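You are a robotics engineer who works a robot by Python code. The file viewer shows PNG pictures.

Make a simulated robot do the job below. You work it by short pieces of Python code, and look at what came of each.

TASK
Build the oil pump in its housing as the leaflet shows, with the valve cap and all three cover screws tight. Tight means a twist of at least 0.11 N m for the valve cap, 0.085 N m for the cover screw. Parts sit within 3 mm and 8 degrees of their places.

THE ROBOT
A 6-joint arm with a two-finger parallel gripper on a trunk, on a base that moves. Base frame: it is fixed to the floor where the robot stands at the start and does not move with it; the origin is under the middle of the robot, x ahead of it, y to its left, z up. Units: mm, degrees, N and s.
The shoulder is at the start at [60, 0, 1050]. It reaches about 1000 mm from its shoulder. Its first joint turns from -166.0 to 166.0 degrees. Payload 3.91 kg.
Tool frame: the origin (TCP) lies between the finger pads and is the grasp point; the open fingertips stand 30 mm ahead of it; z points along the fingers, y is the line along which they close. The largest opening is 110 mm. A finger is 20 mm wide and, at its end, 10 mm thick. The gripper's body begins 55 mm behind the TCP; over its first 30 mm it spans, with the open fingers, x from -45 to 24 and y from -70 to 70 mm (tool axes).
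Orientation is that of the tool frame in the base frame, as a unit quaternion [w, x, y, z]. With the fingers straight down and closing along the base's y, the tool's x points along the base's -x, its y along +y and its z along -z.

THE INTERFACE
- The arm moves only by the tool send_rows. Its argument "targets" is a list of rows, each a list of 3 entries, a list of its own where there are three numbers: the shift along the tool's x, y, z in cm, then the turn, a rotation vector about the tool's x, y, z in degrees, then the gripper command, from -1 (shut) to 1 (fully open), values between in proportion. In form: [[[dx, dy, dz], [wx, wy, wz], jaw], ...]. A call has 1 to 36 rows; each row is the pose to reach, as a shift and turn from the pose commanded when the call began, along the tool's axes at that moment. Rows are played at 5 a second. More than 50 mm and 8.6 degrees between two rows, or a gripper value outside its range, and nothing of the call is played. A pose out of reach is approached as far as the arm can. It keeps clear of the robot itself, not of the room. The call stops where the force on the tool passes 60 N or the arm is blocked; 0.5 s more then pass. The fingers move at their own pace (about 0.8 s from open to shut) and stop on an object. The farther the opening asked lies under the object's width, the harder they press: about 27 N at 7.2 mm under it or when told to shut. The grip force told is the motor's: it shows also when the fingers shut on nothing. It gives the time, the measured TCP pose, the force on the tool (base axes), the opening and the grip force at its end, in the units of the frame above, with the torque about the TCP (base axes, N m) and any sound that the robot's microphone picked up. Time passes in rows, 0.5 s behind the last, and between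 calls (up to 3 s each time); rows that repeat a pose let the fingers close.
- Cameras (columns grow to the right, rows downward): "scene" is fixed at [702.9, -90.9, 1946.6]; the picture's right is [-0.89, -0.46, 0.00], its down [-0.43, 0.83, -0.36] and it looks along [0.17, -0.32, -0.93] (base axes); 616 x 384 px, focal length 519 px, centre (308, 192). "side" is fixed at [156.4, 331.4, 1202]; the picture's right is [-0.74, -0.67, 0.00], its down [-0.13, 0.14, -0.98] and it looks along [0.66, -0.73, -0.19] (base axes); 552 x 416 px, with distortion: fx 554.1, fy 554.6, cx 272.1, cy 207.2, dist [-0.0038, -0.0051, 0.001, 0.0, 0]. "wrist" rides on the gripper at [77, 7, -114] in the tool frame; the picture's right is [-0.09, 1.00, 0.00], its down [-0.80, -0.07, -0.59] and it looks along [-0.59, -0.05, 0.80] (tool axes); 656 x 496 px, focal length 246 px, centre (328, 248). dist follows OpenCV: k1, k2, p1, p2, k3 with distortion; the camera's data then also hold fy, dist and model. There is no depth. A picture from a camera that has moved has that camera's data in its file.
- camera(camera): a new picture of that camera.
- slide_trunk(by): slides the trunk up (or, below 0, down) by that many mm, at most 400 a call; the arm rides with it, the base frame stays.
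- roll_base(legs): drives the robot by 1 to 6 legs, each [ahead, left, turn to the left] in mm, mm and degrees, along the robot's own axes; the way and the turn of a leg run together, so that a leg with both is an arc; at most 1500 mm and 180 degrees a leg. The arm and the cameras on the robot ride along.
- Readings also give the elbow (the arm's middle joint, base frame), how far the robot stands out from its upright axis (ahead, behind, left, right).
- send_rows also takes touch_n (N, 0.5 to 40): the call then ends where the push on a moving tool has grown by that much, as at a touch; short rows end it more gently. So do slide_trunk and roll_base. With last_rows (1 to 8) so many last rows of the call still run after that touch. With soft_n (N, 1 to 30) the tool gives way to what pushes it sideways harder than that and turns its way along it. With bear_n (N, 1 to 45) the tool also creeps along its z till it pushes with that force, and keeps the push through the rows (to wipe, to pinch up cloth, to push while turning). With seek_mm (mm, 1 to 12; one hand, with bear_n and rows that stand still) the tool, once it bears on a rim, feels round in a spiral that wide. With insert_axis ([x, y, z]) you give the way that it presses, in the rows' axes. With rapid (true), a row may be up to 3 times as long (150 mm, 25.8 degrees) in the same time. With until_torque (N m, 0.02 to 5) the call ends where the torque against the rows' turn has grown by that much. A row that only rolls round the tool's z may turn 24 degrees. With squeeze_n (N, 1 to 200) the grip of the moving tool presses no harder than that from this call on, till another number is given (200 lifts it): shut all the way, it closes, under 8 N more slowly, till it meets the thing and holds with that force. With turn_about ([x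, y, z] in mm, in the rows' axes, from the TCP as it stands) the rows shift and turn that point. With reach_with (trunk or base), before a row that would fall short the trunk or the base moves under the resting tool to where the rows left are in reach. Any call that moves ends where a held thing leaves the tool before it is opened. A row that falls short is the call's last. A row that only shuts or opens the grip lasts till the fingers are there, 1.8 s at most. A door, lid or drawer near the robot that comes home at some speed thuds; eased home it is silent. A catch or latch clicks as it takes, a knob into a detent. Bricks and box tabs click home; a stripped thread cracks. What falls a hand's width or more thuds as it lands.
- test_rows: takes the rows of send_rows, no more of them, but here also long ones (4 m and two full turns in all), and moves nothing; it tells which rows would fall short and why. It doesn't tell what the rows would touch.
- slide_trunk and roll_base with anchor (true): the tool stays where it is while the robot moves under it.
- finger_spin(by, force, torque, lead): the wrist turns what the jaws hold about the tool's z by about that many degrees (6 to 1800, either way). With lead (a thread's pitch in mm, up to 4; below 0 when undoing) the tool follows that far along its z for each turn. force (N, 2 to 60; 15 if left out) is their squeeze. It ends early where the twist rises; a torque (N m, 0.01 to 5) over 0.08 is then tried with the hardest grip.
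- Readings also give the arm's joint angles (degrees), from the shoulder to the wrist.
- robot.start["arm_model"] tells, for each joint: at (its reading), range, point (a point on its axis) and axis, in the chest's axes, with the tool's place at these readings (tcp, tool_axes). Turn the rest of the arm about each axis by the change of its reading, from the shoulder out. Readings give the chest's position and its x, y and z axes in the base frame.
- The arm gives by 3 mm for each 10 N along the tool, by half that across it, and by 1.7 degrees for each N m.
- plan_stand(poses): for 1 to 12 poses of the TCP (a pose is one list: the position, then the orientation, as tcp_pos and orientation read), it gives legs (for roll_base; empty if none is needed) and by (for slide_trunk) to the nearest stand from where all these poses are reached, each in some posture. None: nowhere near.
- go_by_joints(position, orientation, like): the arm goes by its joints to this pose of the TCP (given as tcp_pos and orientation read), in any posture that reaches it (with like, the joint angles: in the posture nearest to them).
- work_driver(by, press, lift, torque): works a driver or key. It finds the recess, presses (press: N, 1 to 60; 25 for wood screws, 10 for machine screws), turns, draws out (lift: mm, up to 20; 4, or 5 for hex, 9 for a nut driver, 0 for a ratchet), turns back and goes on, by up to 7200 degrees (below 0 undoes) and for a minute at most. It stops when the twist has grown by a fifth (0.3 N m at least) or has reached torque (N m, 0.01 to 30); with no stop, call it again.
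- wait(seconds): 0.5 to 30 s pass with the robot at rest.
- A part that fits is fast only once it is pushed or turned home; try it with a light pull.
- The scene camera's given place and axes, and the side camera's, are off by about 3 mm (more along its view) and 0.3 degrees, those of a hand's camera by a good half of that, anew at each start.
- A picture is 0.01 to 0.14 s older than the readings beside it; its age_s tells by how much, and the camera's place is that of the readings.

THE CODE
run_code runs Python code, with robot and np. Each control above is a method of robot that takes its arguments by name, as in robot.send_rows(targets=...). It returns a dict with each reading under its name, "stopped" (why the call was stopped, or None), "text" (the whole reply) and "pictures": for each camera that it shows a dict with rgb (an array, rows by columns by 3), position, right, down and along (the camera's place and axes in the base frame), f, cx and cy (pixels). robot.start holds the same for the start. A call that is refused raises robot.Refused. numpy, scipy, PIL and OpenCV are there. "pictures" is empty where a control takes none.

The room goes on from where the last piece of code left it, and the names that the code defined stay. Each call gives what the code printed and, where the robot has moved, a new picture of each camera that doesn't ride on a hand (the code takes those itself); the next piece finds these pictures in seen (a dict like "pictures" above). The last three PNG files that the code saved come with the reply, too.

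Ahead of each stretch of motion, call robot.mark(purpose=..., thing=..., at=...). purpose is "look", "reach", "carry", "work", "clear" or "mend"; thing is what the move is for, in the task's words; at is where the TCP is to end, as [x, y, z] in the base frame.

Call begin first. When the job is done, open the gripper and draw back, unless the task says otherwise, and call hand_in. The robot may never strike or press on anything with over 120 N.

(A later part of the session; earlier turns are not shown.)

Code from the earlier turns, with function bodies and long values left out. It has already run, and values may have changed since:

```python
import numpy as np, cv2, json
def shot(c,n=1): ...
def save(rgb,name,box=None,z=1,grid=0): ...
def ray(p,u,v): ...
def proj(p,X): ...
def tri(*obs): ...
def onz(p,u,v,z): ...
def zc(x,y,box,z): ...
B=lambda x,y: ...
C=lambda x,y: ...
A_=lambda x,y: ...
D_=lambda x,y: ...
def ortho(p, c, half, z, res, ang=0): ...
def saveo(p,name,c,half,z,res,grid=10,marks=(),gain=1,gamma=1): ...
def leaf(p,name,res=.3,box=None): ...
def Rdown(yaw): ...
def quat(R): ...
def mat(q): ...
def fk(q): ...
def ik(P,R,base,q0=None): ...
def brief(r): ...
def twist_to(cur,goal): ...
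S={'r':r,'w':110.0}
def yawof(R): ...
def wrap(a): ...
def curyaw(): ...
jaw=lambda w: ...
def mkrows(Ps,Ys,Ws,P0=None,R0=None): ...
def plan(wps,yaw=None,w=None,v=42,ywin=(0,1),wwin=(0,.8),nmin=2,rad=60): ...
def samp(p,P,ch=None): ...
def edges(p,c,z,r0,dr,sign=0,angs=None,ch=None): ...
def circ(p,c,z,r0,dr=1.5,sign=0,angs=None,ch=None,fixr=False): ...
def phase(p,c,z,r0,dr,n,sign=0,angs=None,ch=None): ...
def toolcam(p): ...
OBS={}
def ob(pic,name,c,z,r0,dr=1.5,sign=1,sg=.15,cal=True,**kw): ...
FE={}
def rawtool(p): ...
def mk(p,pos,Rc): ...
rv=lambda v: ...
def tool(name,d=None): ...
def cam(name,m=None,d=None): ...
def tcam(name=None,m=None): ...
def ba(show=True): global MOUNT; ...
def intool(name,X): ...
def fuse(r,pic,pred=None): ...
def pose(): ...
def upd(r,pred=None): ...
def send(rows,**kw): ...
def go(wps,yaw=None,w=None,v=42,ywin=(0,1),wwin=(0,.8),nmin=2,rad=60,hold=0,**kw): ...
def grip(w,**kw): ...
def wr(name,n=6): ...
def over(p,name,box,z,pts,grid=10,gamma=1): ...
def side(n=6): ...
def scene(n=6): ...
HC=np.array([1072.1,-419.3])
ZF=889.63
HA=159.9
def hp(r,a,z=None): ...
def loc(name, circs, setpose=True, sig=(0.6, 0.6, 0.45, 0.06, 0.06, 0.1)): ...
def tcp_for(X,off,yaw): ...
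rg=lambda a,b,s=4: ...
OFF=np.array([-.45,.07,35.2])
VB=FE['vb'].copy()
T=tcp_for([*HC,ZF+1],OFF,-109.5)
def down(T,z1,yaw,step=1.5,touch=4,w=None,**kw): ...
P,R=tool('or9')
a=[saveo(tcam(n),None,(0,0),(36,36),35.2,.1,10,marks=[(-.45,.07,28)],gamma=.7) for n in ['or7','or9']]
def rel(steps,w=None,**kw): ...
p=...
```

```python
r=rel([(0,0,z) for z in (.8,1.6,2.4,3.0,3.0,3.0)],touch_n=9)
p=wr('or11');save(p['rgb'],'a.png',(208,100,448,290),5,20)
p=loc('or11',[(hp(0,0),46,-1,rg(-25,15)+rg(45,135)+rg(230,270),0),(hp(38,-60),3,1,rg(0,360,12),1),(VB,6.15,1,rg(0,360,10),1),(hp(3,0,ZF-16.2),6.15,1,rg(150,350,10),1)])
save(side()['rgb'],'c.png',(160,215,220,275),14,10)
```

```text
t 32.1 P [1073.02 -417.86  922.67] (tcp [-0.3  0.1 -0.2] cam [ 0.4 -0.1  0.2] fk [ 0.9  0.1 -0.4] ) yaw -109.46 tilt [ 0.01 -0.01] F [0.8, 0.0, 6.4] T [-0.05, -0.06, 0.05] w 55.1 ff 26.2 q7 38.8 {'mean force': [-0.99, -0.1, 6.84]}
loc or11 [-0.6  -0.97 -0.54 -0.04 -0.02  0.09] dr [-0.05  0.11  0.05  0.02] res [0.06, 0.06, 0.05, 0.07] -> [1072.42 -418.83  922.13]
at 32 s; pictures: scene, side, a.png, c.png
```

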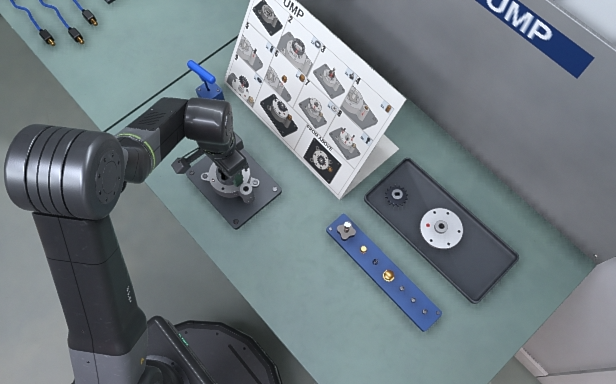

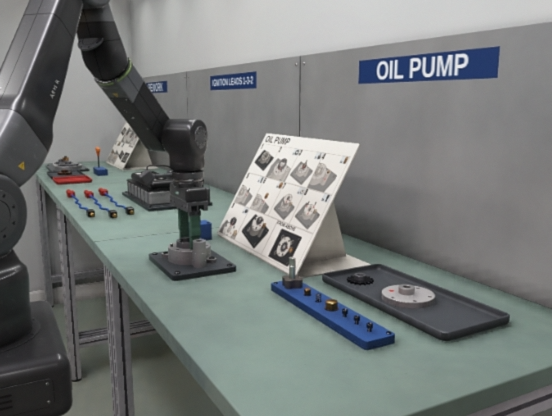

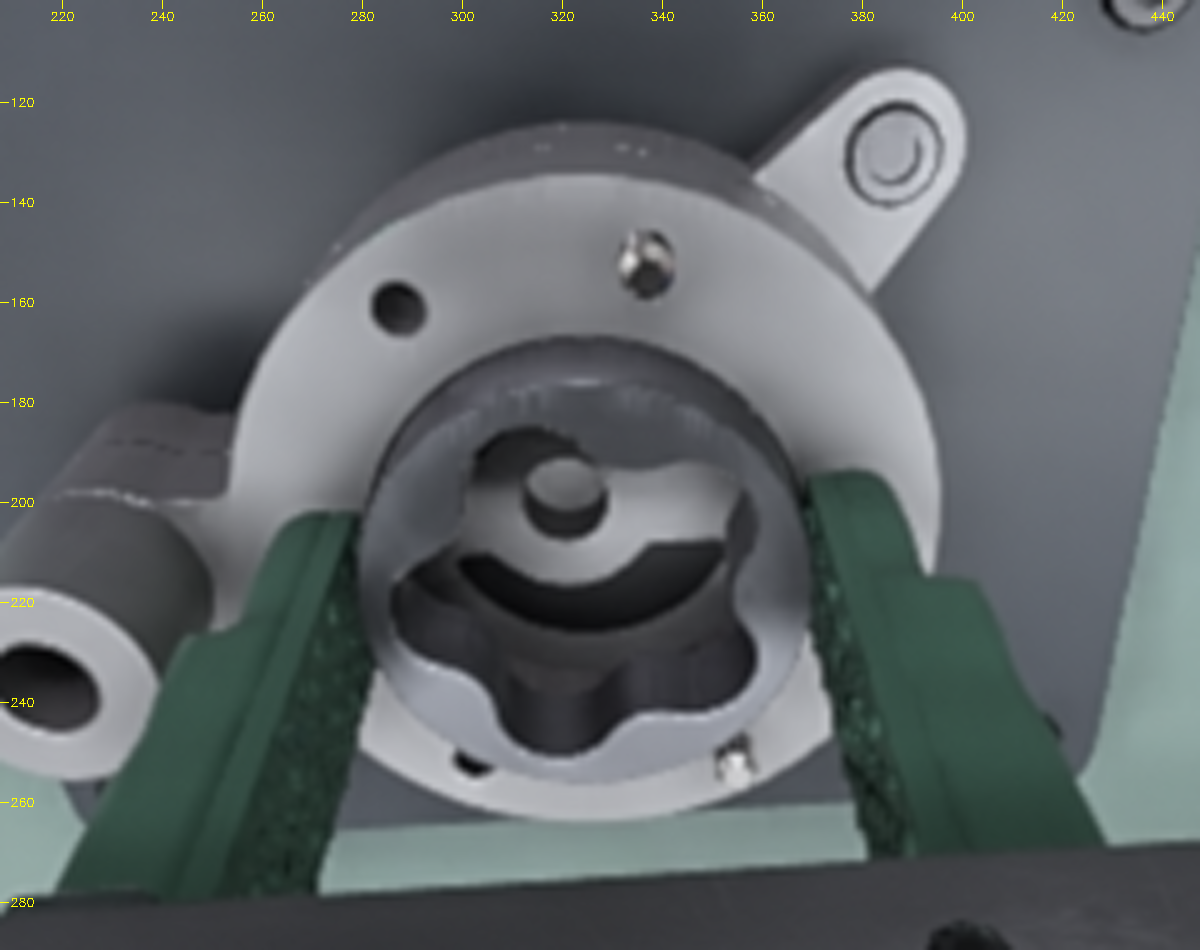

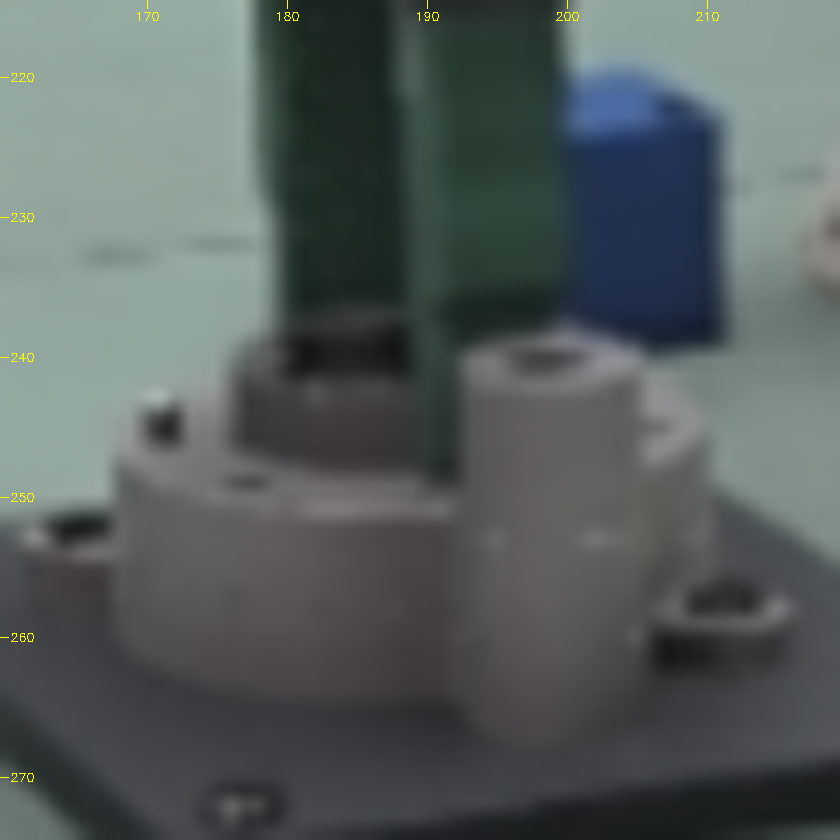

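```python
robot.mark(purpose='clear',thing='outer rotor',at=[1072,-419,923])
r=send([[[0,0,-.2],[0,0,0],-1],[[0,0,-.3],[0,0,0],jaw(59)],[[0,0,-.3],[0,0,0],jaw(59)]])
p=wr('or12');save(p['rgb'],'a.png',(208,100,448,290),5,20)
save(side()['rgb'],'c.png',(160,215,220,275),14,10)
```

```text
t 33.0 P [1072.78 -417.98  921.58] (tcp [ 0.5  0.1 -0.7] cam [-0.7 -0.1  0.9] fk [-0.7 -0.   1.6] ) yaw -109.40 tilt [-0.07  0.1 ] F [0.7, -0.3, 0.0] T [0.02, 0.02, 0.03] w 59.4 ff 0.0 q7 38.8 {}
at 33 s; pictures: scene, side, a.png, c.png
```

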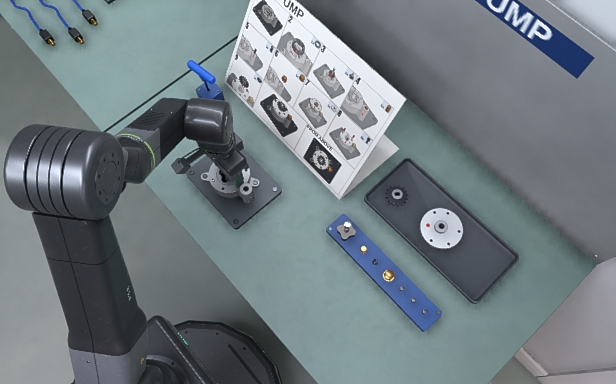

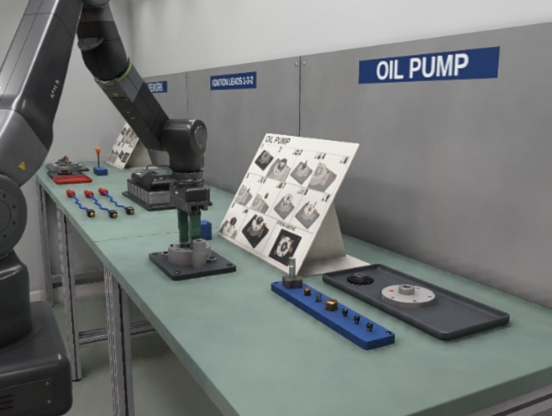

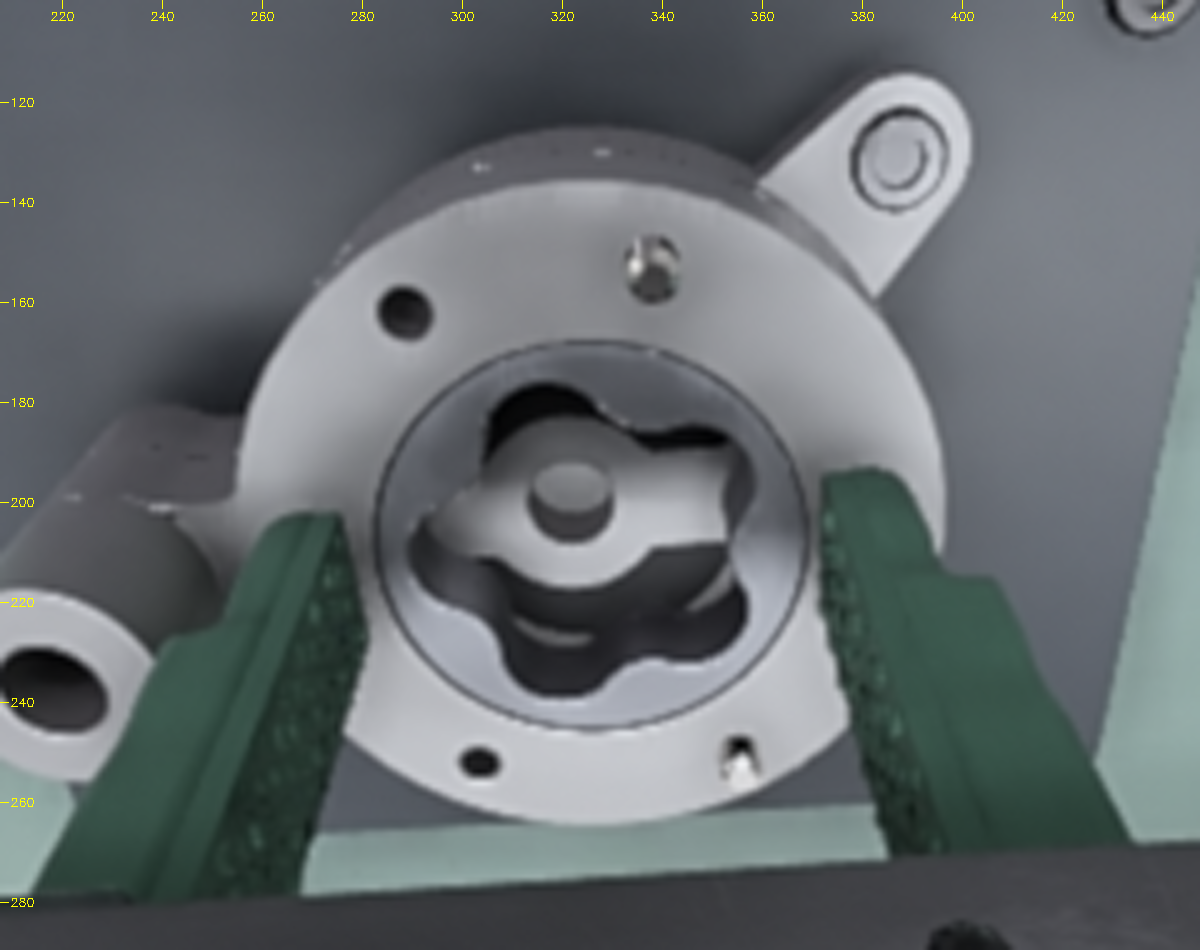

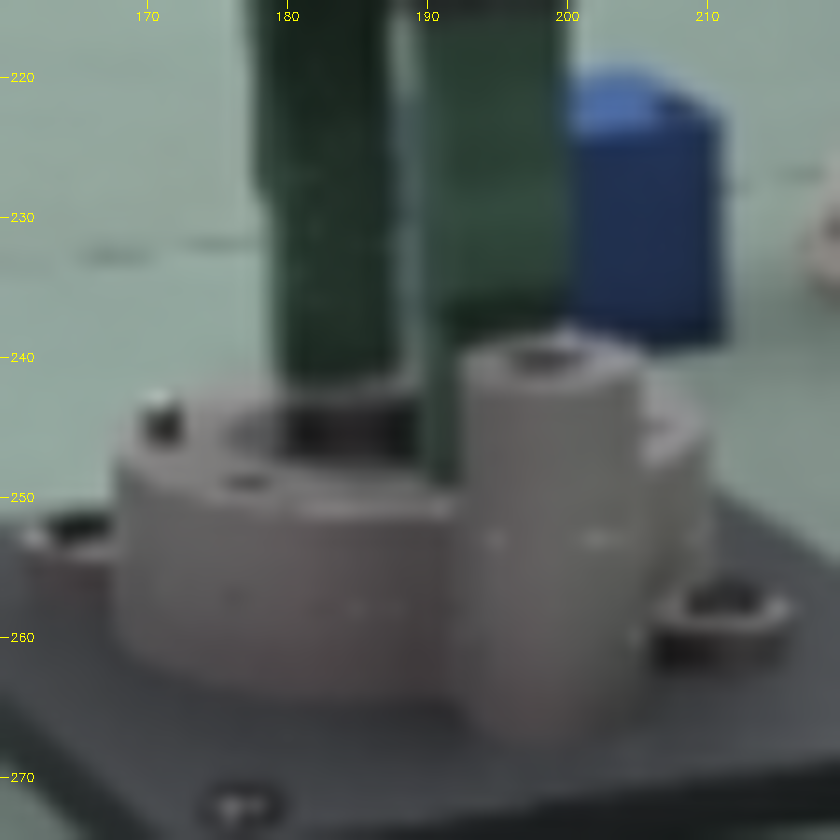

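```python
p=loc('or12',[(hp(0,0),46,-1,rg(-15,15)+rg(45,135)+rg(215,290),0),(hp(38,-60),3,1,rg(0,360,12),1),(hp(38,60),3,1,rg(0,360,12),1),(VB,6.15,1,rg(0,360,10),1),(hp(3,0,ZF-16.2),6.15,1,rg(150,350,10),1)])
ob('or12','h1',FE['h1'],ZF,3,1.5,sg=.1);ob('or12','h3',FE['h3'],ZF,3,1.5,sg=.1);ob('or12','vb',VB,VB[2],6.15,1.5,sg=.1);ob('or12','pk',HC,ZF,46,1.5,-1,sg=.08,angs=rg(-15,15)+rg(45,135)+rg(215,290))
print('outer',phase(p,HC,ZF-.2,21,4.5,5,1,angs=np.r_[np.arange(20,120,2),np.arange(160,330,2)]))
saveo(p,'a.png',HC,(50,50),ZF,.1,10,marks=[(*HC,46),(*HC,28.3),(*hp(38,-60)[:2],3),(*hp(38,60)[:2],3),(*hp(38,-105)[:2],2.5),(*hp(38,120)[:2],2.5)])
for n in ['W1','SC']:
    print(n,phase(cam(n),(785,-426),878,17.5,5,4,-1,ch=(1,0,0)))
save(np.vstack([np.hstack([saveo(cam(n),None,(785,-426),(28,28),z,.1,10) for n in ['W1','SC']]) for z in (878,915)]),'b.png')
```

```text
loc or12 [-0.71 -0.09  0.62 -0.02  0.01  0.09] dr [-0.02  0.13 -0.14  0.06  0.06] res [0.07, 0.05, 0.05, 0.09, 0.05] -> [1072.07 -418.06  922.2 ]
or12 h1 [1065.63 -381.84    3.13    0.05]
or12 h3 [1042.95 -443.6     2.85    0.05]
or12 vb [1012.96 -397.63    6.21    0.07]
or12 pk [1072.06 -419.33   45.98    0.05]
outer [1072.33 -419.09   13.46   21.15    3.07   -0.34    0.1 ]
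W1 [ 784.28 -424.09   10.2    17.79    2.81   -0.04    0.27]
SC [ 784.69 -425.13   10.77   17.77    2.98    0.01    0.21]
at 33 s; pictures: a.png, b.png
```

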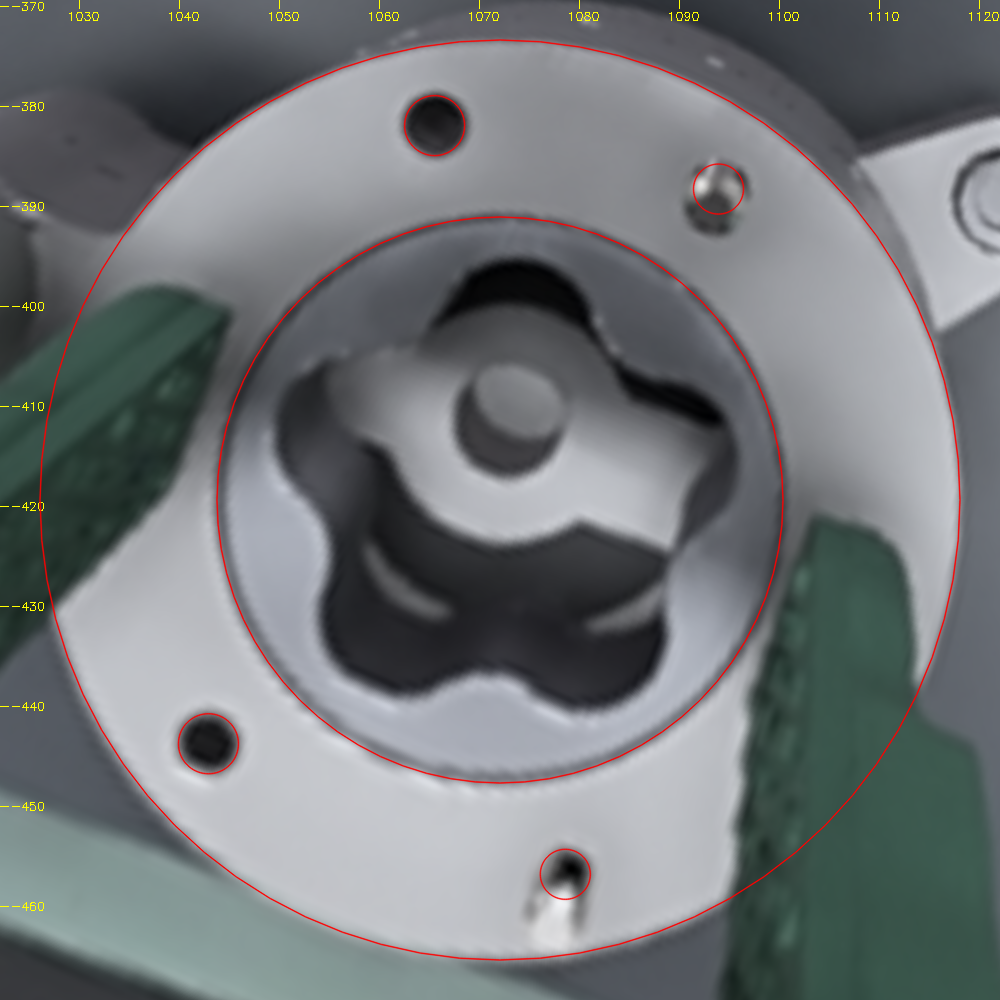

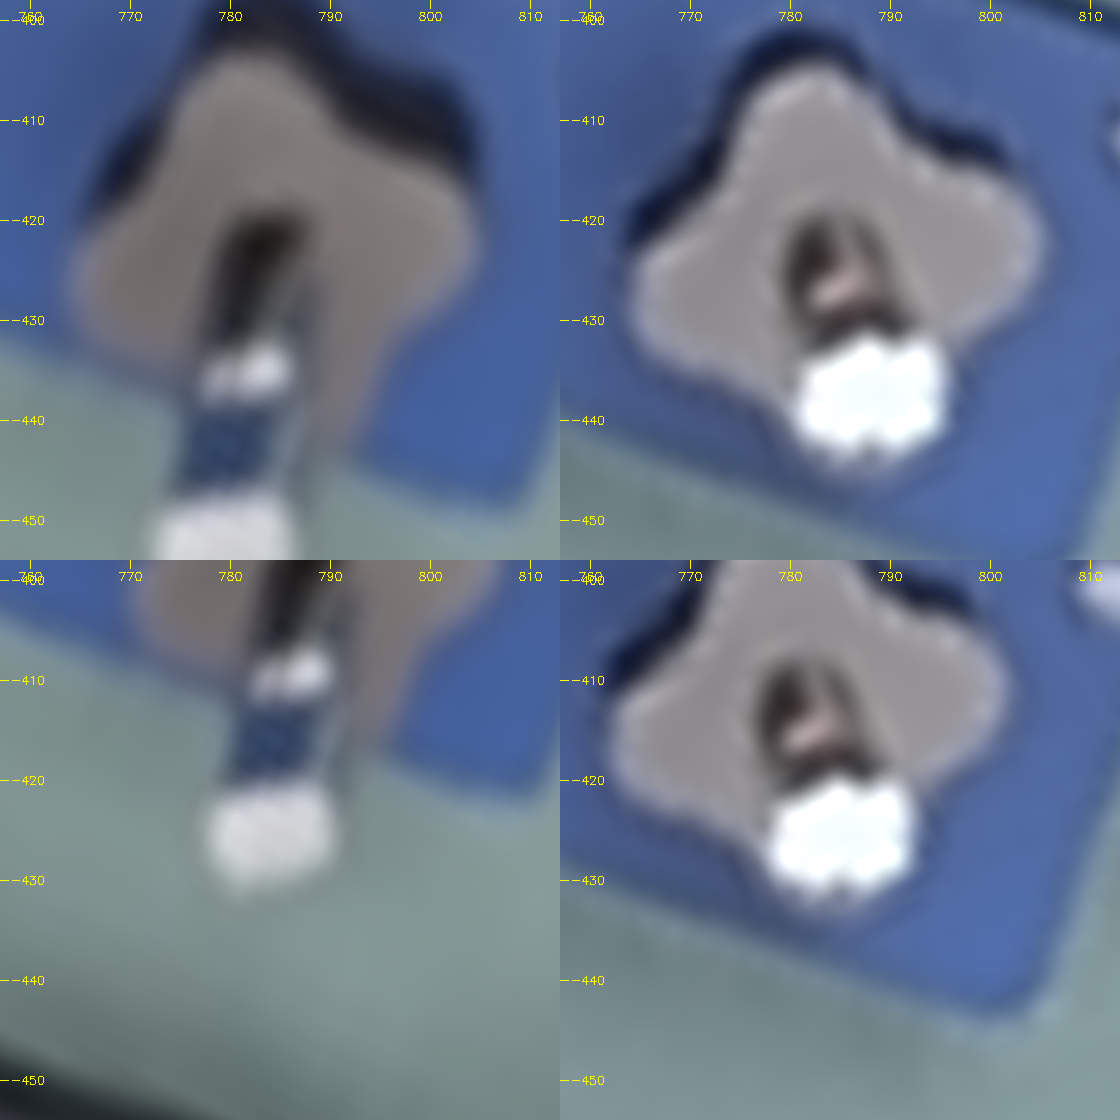

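```python
robot.mark(purpose='reach',thing='inner rotor',at=[784.5,-425,932.5])
P,R=pose()
r=go([(P[0],P[1],1000),(784.5,-425,1005),(784.5,-425,962)],yaw=-169.5,w=44,ywin=(.14,.9),wwin=(.2,.8),rad=45,hold=1)
p=wr('ir1');save(p['rgb'],'a.png',(178,40,478,290),4,20)
save(np.hstack([saveo(p,None,(785,-426),(28,28),z,.08,10) for z in (878,915)]),'b.png')
print(phase(p,(785,-425),878,17.5,5,4,0,ch=(1,0,-.5)))
```

```text
t 36.6 P [ 785.81 -423.83  960.85] (tcp [-0.4  0.6 -0.4] cam [ 0.5 -0.8  0.5] fk [ 0.3  0.5 -0.3] ) yaw -169.71 tilt [ 0.17 -0.11] F [0.6, 0.0, 0.1] T [-0.01, 0.0, 0.0] w 45.0 ff 0.1 q7 65.5 {}
[ 784.58 -424.6    10.55   17.64    3.05   -0.17    0.14]
at 37 s; pictures: scene, side, a.png, b.png
```

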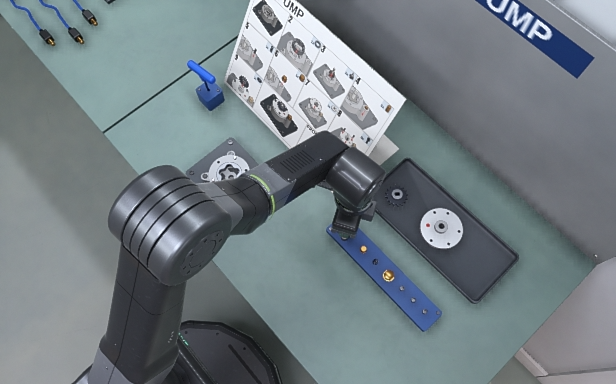

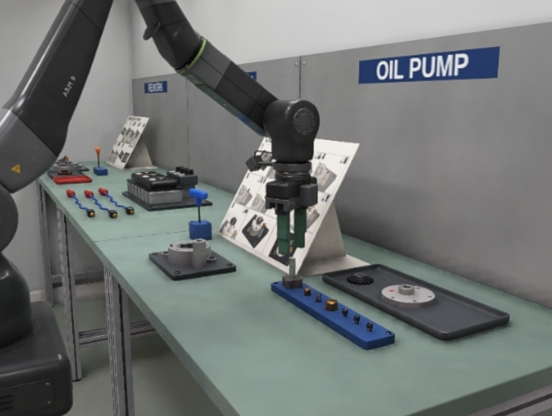

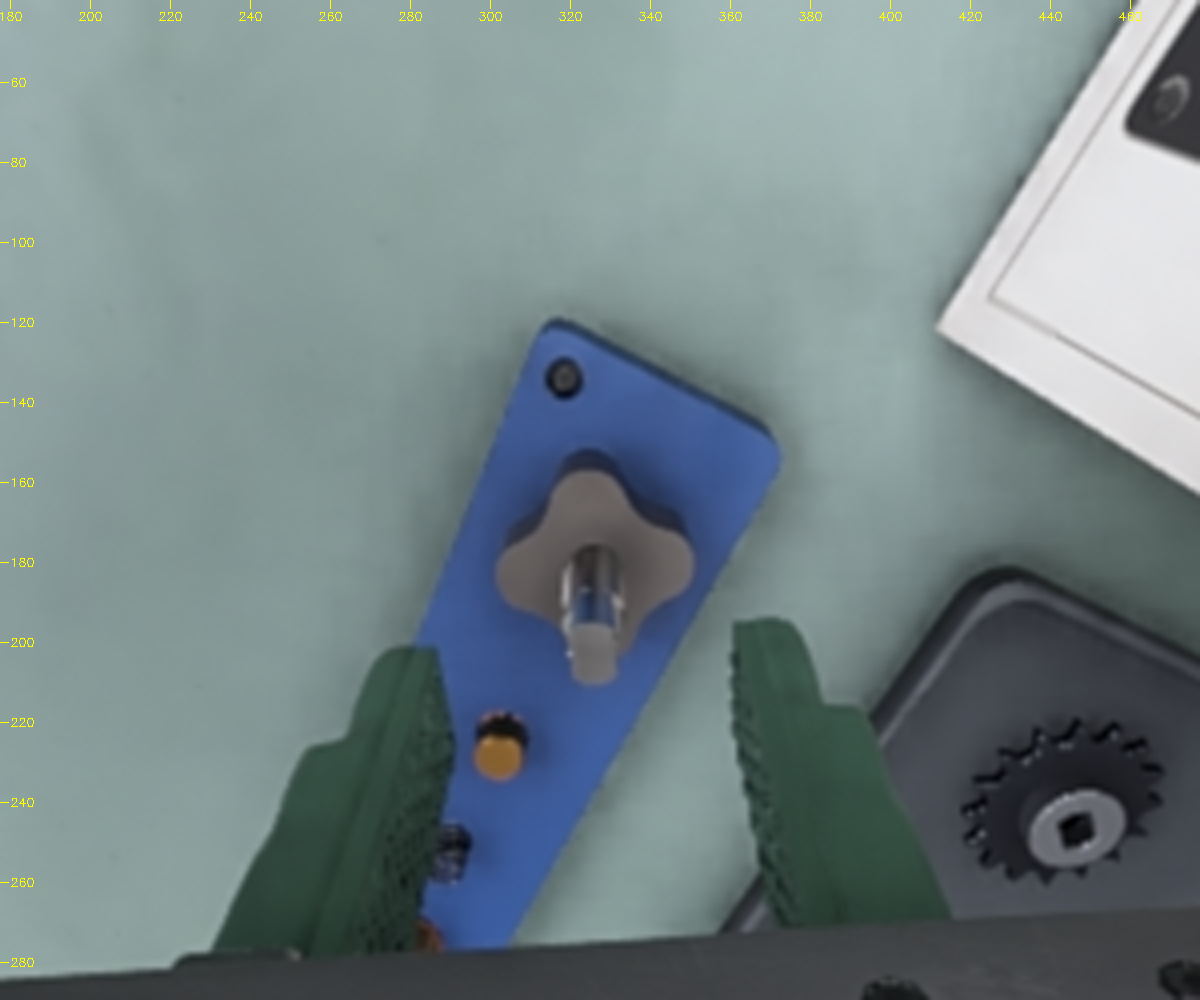

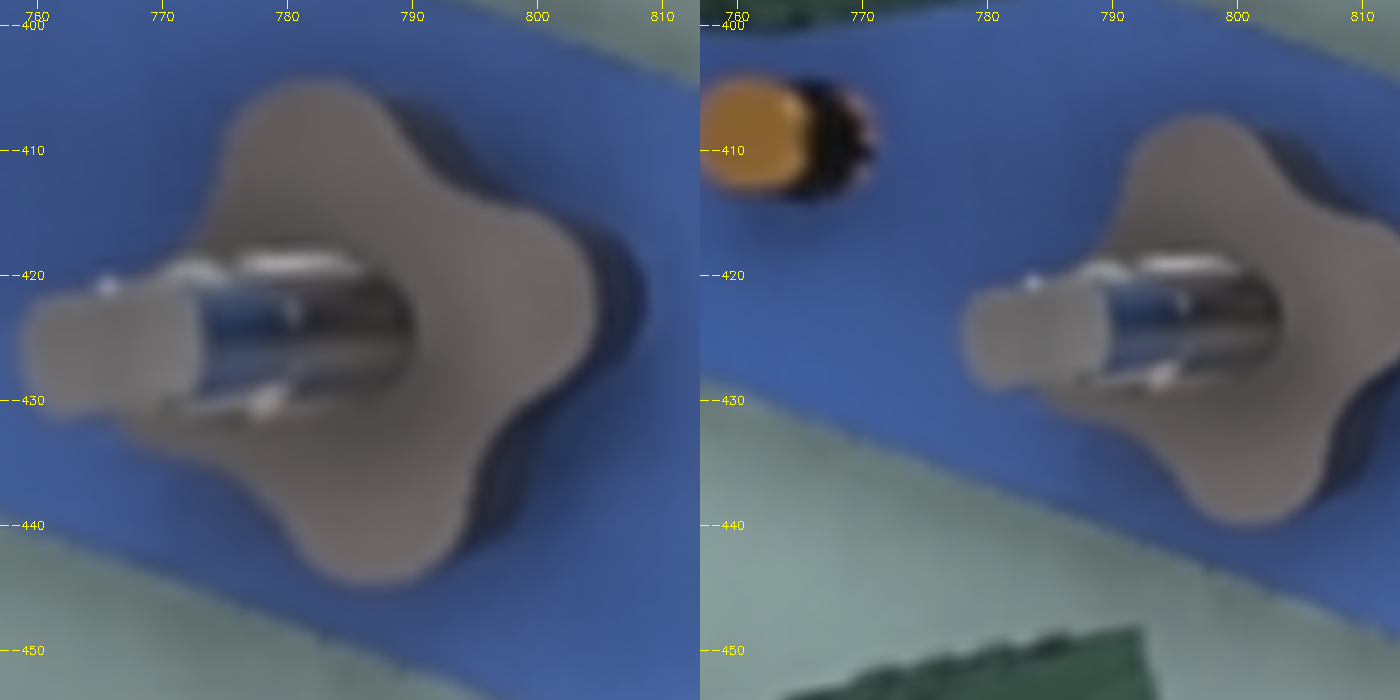

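```python
def obp(pic,name,X,sg=.15):
    OBS[pic,name]=(proj(cam(pic),X),sg);FE.setdefault(name,np.array(X,float))
obp('ir1','ir',(784.58,-424.6,878),.12);obp('W1','ir',(784.28,-424.09,878),.25);obp('SC','ir',(784.69,-425.13,878),.2)
obp('ir1','irt',(783.9,-424.8,915),.25);obp('W1','irt',(784.1,-425.3,915),.25)
RB=(1,0,-1)
ob('ir1','pl',onz(p,302.3,229,874),874,5.7,2,-1,ch=(1,.5,-.5));ob('W1','pl',onz(cam('W1'),337.5,234,874),874,5.7,2.5,-1,ch=(1,.5,-.5));ob('SC','pl',(733.5,-406,874),874,5.7,2.5,-1,ch=(1,.5,-.5),sg=.2)
ob('ir1','sp',onz(p,446.5,246.5,866),866,11,2.5,-1);ob('SC','sp',(721.5,-557,866),866,11,3,-1,sg=.2)
ob('ir1','ss',onz(p,318.5,134,863),863,4.3,2,1);ob('W1','ss',onz(cam('W1'),382.5,218.5,863),863,4,2.5,1,sg=.3,ch=(0,0,1))
for k,o in [('pl',C(236,219)),('irt',C(161,66)),('sp',C(500,149))]: OBS['SD',k]=(np.array(o[1:]),.4)
ba()
save(p['rgb'],'a.png',None,2)
leaf(cam('ir1'),'b.png',.12,(270,0,410,100))
```

```text
ir1 pl [ 735.03 -405.97    5.88    0.25]
W1 pl [ 733.97 -404.96    5.75    0.16]
SC pl [ 734.32 -406.52    5.85    0.1 ]
ir1 sp [ 721.92 -555.78   12.13    0.1 ]
SC sp [ 721.81 -557.32   12.07    0.1 ]
ir1 ss [ 817.59 -415.64    3.74    0.1 ]
W1 ss [ 817.34 -415.42    3.93    0.14]
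cost 22.9 mount [-1.91  2.41  2.1   0.17  0.01 -0.04] [0.35 0.23 0.61 0.06 0.09 0.06] [ 9.34 29.52  0.17]
  SC [-1.35 -1.61  0.16 -0.09 -0.14  0.02]
  SD [-0.28 -0.44 -0.65 -0.02  0.03 -0.04]
  W0 [-0.98 -0.48  0.09 -0.03  0.03 -0.01]
  W1 [ 0.18 -0.15 -0.05 -0.01 -0.01  0.02]
  ir1 [ 0.09 -0.18  0.15 -0.03  0.01  0.03]
  or1 [-0.51 -0.12 -0.21  0.02  0.04 -0.03]
  or12 [-0.34 -0.04  0.32  0.01  0.02  0.05]
  or2 [ 0.34  0.11 -0.16 -0.01  0.02 -0.03]
  or3 [ 0.06  0.44  0.2   0.01 -0.01 -0.01]
  or7 [ 0.23  0.07 -0.31  0.   -0.01 -0.  ]
  c_d1 [ 576.53 -503.56  863.44] [0.29 0.33 0.76]
  c_d2 [ 604.36 -567.83  863.43] [0.31 0.43 0.76]
  c_dot [ 632.61 -521.89  863.45] [0.31 0.37 0.76]
  c_s1 [ 612.94 -493.17  863.43] [0.29 0.33 0.76]
  c_s2 [ 567.28 -540.27  863.43] [0.3  0.38 0.76]
  c_s3 [ 630.99 -556.24  863.44] [0.32 0.42 0.76]
  h1 [1065.99 -381.68  889.65] [0.29 0.34 0.82]
  h2 [1108.12 -432.23  889.67] [0.32 0.43 0.82]
  h3 [1043.41 -443.37  889.67] [0.31 0.43 0.82]
  ir [ 784.59 -424.83  877.91] [0.36 0.31 0.96]
  irt [ 784.44 -424.96  915.98] [0.4  0.33 0.83]
  or [ 504.58 -495.72  867.82] [0.33 0.33 0.75]
  pk [1072.57 -419.06  889.67] [0.29 0.39 0.82]
  pl [ 734.22 -406.2   872.98] [0.37 0.31 0.79]
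  sp [ 721.77 -556.71  865.7 ] [0.44 0.5  0.9 ]
  ss [ 817.65 -415.81  862.93] [0.38 0.33 1.27]
  vb [1013.38 -397.46  914.74] [0.3  0.34 0.74]
at 37 s; pictures: a.png, b.png
```

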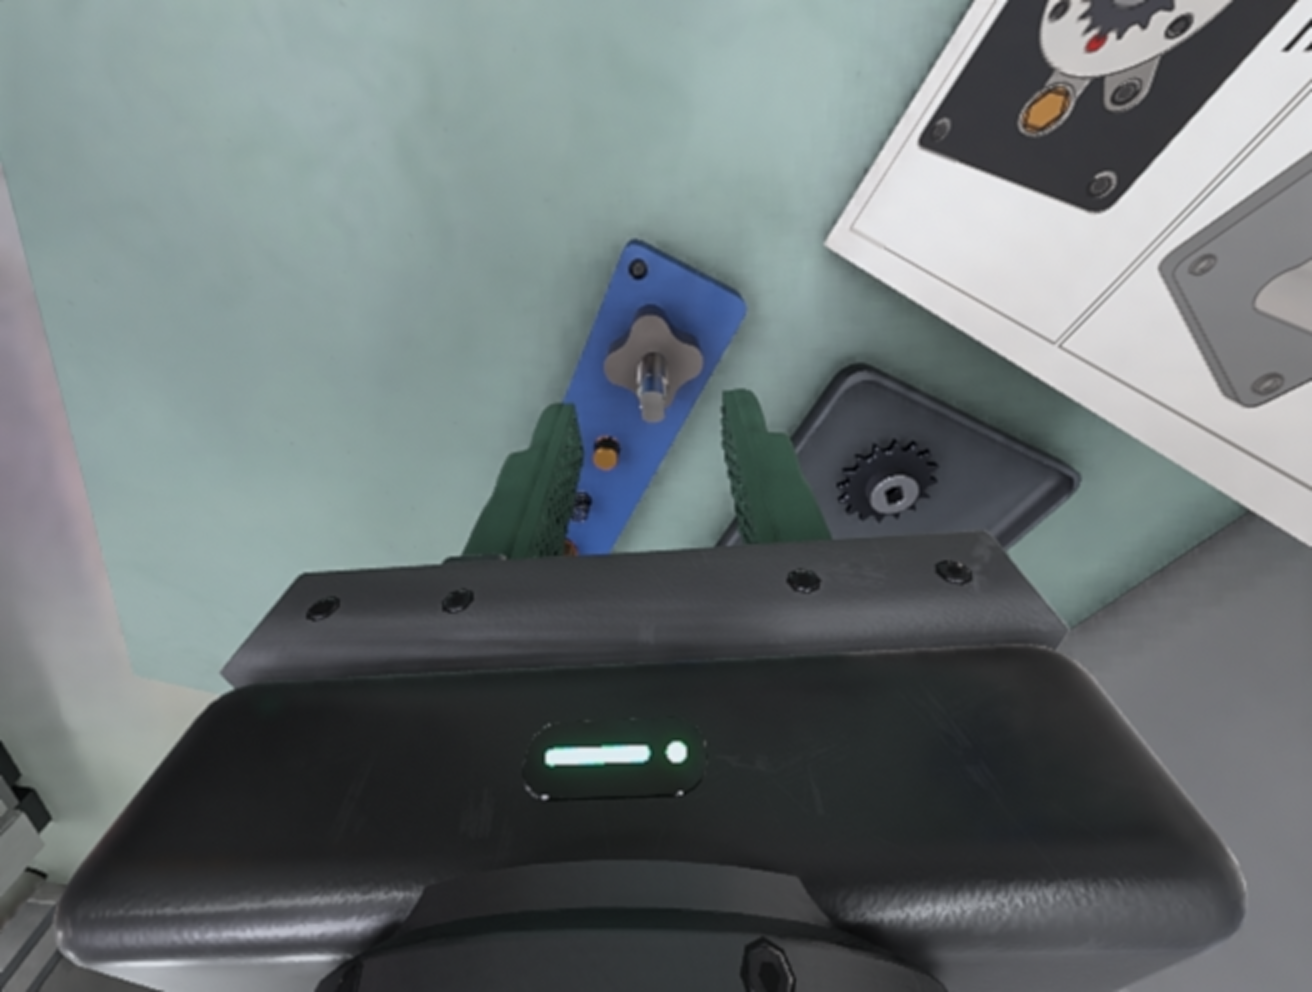

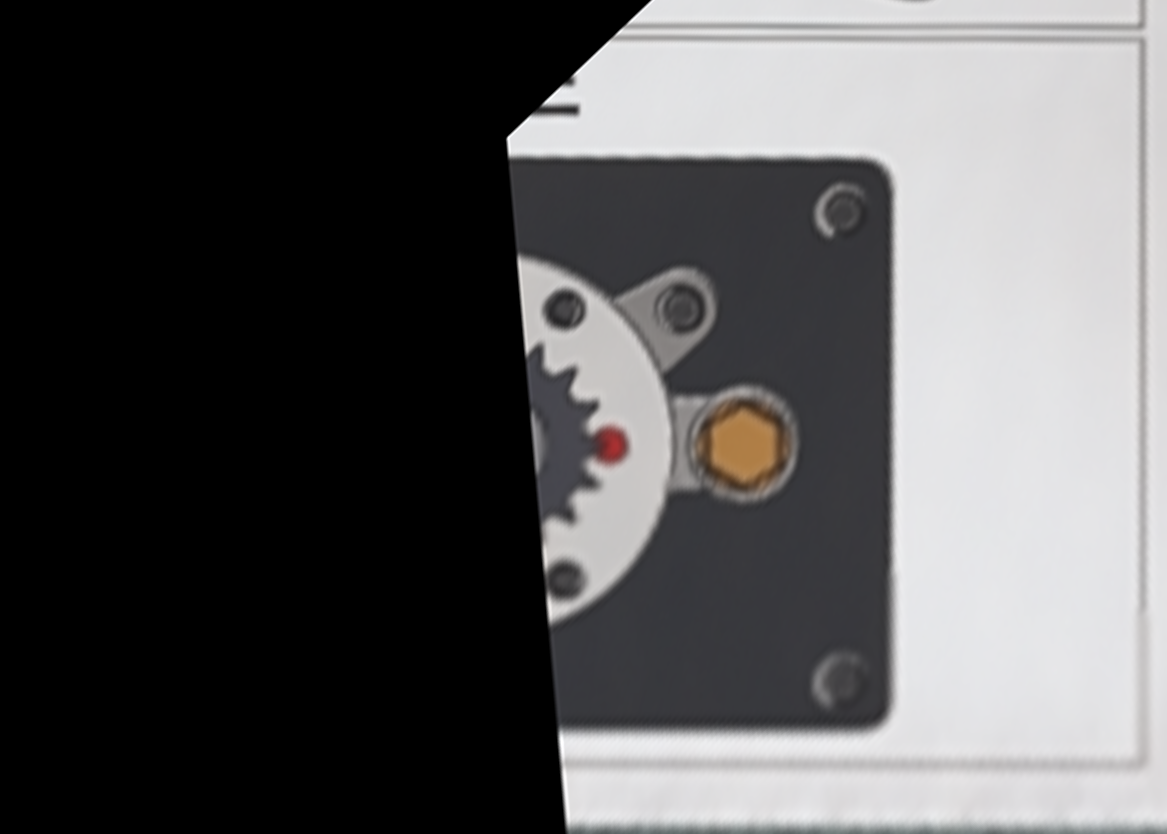

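```python
def sethousing():
    global HC,ZF,VB,HA
    HC=((FE['h1']+FE['h2']+FE['h3'])/3+FE['pk'])[:2]/2;ZF=FE['pk'][2];VB=FE['vb'].copy();d=VB[:2]-HC;HA=np.degrees(np.arctan2(d[1],d[0]));print('housing',HC.round(2),ZF.round(2),VB.round(2),HA.round(2))
sethousing();S['pose']=tool('ir1')
r=go([(784.5,-424.9,950),(784.5,-424.9,932.8)],yaw=-169.45,w=15,v=12,wwin=(0,.6),hold=1)
p=wr('ir2');t=tcam('ir2');print(phase(t,(0,0),54.9,17.5,5,4,0,ch=(1,0,-.5),angs=np.arange(-100,100,2)))
save(p['rgb'],'a.png',(268,140,388,260),8,20)
save(np.hstack([saveo(t,None,(0,0),(28,28),z,.08,10,marks=[(0,0,6)]) for z in (54.9,16.8)]),'b.png')
```

```text
housing [1072.54 -419.08] 889.67 [1013.38 -397.46  914.74] 159.93
t 37.7 P [ 783.95 -424.56  932.78] (tcp [-1.   0.2 -0.6] cam [0.3 0.4 0.7] fk [-0.7  1.4 -1. ] ) yaw -169.59 tilt [0.14 0.04] F [-0.2, 0.1, 0.3] T [0.02, 0.03, 0.03] w 15.5 ff 0.0 q7 65.2 {}
[ 0.39  0.17 -0.51 17.75  3.08 -0.19  0.12]
at 38 s; pictures: scene, side, a.png, b.png
```

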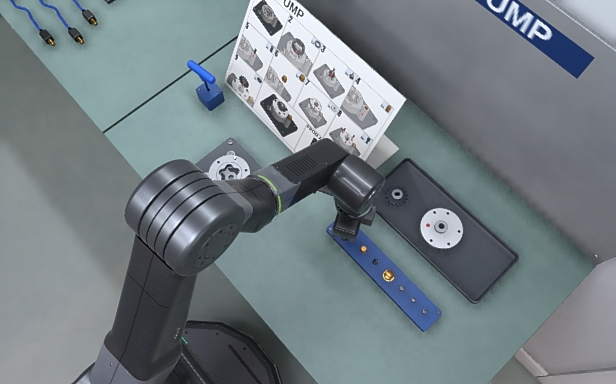

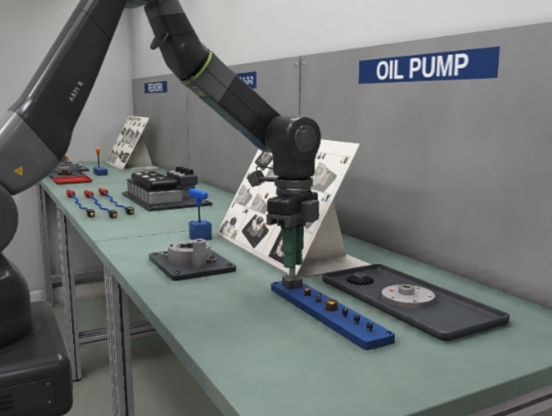

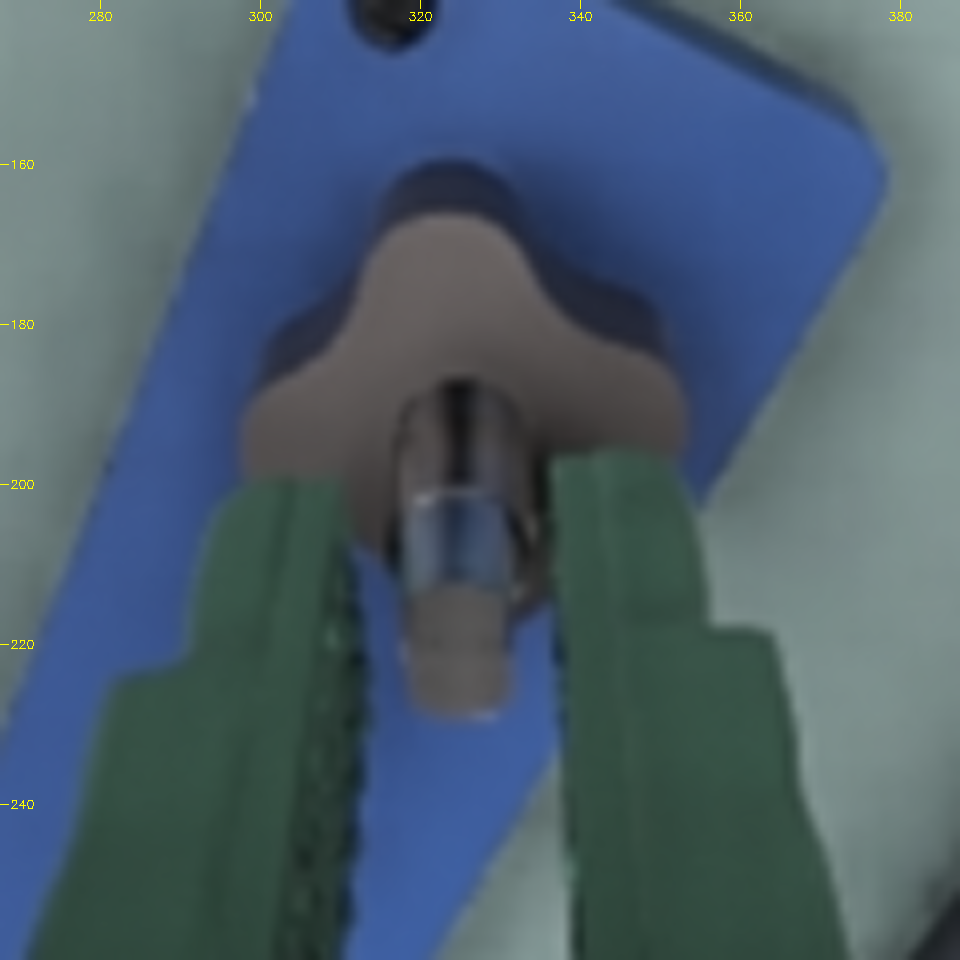

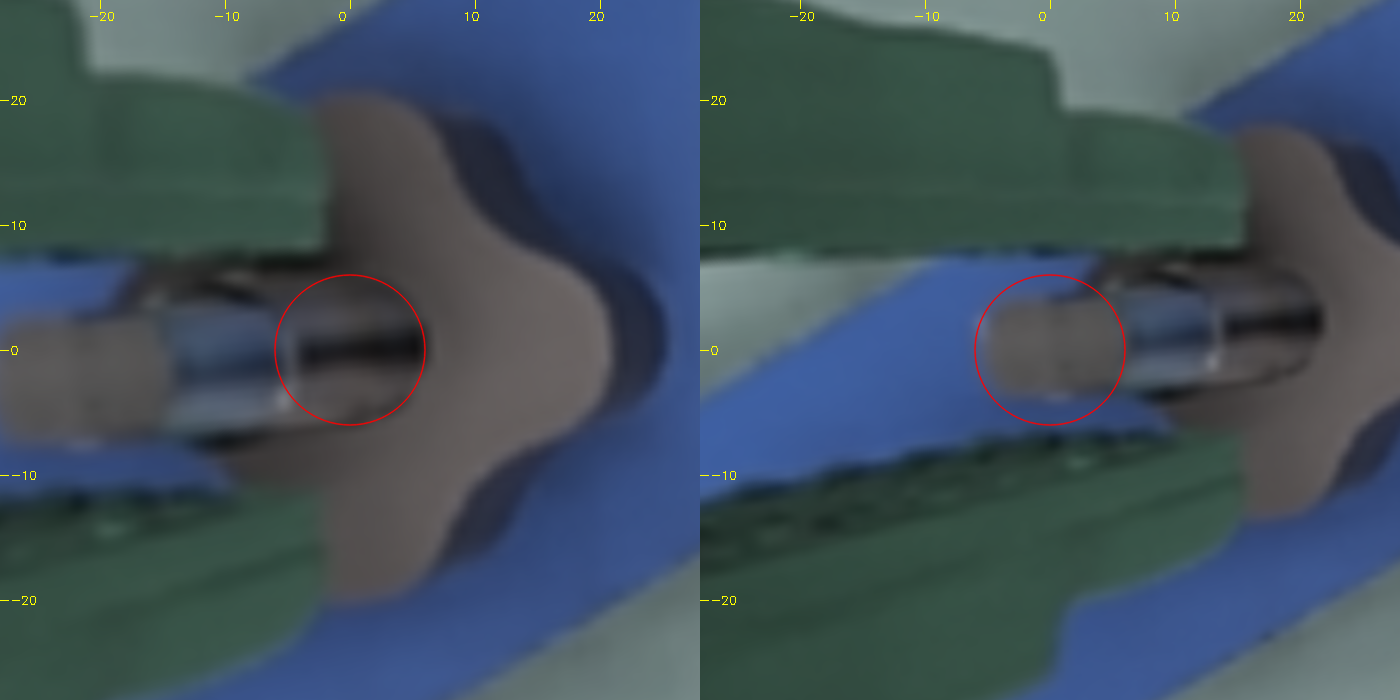

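```python
r=grip(0)
robot.mark(purpose='carry',thing='inner rotor',at=[*hp(3,0)[:2].round(1),944.4])
P,R=pose();r=go(P+[0,0,28],v=9)
p=wr('ir3');t=tcam('ir3');print(phase(t,(0,0),54.9,17.5,5,4,0,ch=(1,0,-.5),angs=np.arange(-92,92,2)))
save(np.hstack([saveo(t,None,(0,0),(28,28),z,.08,10,marks=[(0,0,6)]) for z in (54.9,16.8)]),'b.png')
P,R=pose();over(side(),'c.png',(265,220,325,295),12,[P+R@np.array([0,0,z]) for z in (30,54.9,70.9,80.9)])
```

```text
t 38.5 P [ 784.09 -424.42  933.33] (tcp [0.2 0.  0.3] cam [0.1 0.3 1. ] fk [ 0.4  0.4 -0.1] ) yaw -169.66 tilt [ 0.19 -0.02] F [1.7, -0.6, 2.4] T [0.02, 0.04, -0.01] w 7.3 ff 27.7 q7 65.2 {'mean force': [0.29, -0.01, 0.94]}
t 40.1 P [ 783.89 -424.27  960.96] (tcp [-0.4  0.1 -0.8] cam [0.1 0.2 0.3] fk [-0.4  0.4 -1.3] ) yaw -169.69 tilt [-0.17 -0.03] F [-0.2, 0.8, -2.4] T [0.01, 0.0, 0.01] w 7.4 ff 26.9 q7 65.7 {}
[ 1.09 -0.48  1.95 17.12  2.83 -0.18  0.16]
at 40 s; pictures: scene, side, b.png, c.png
```

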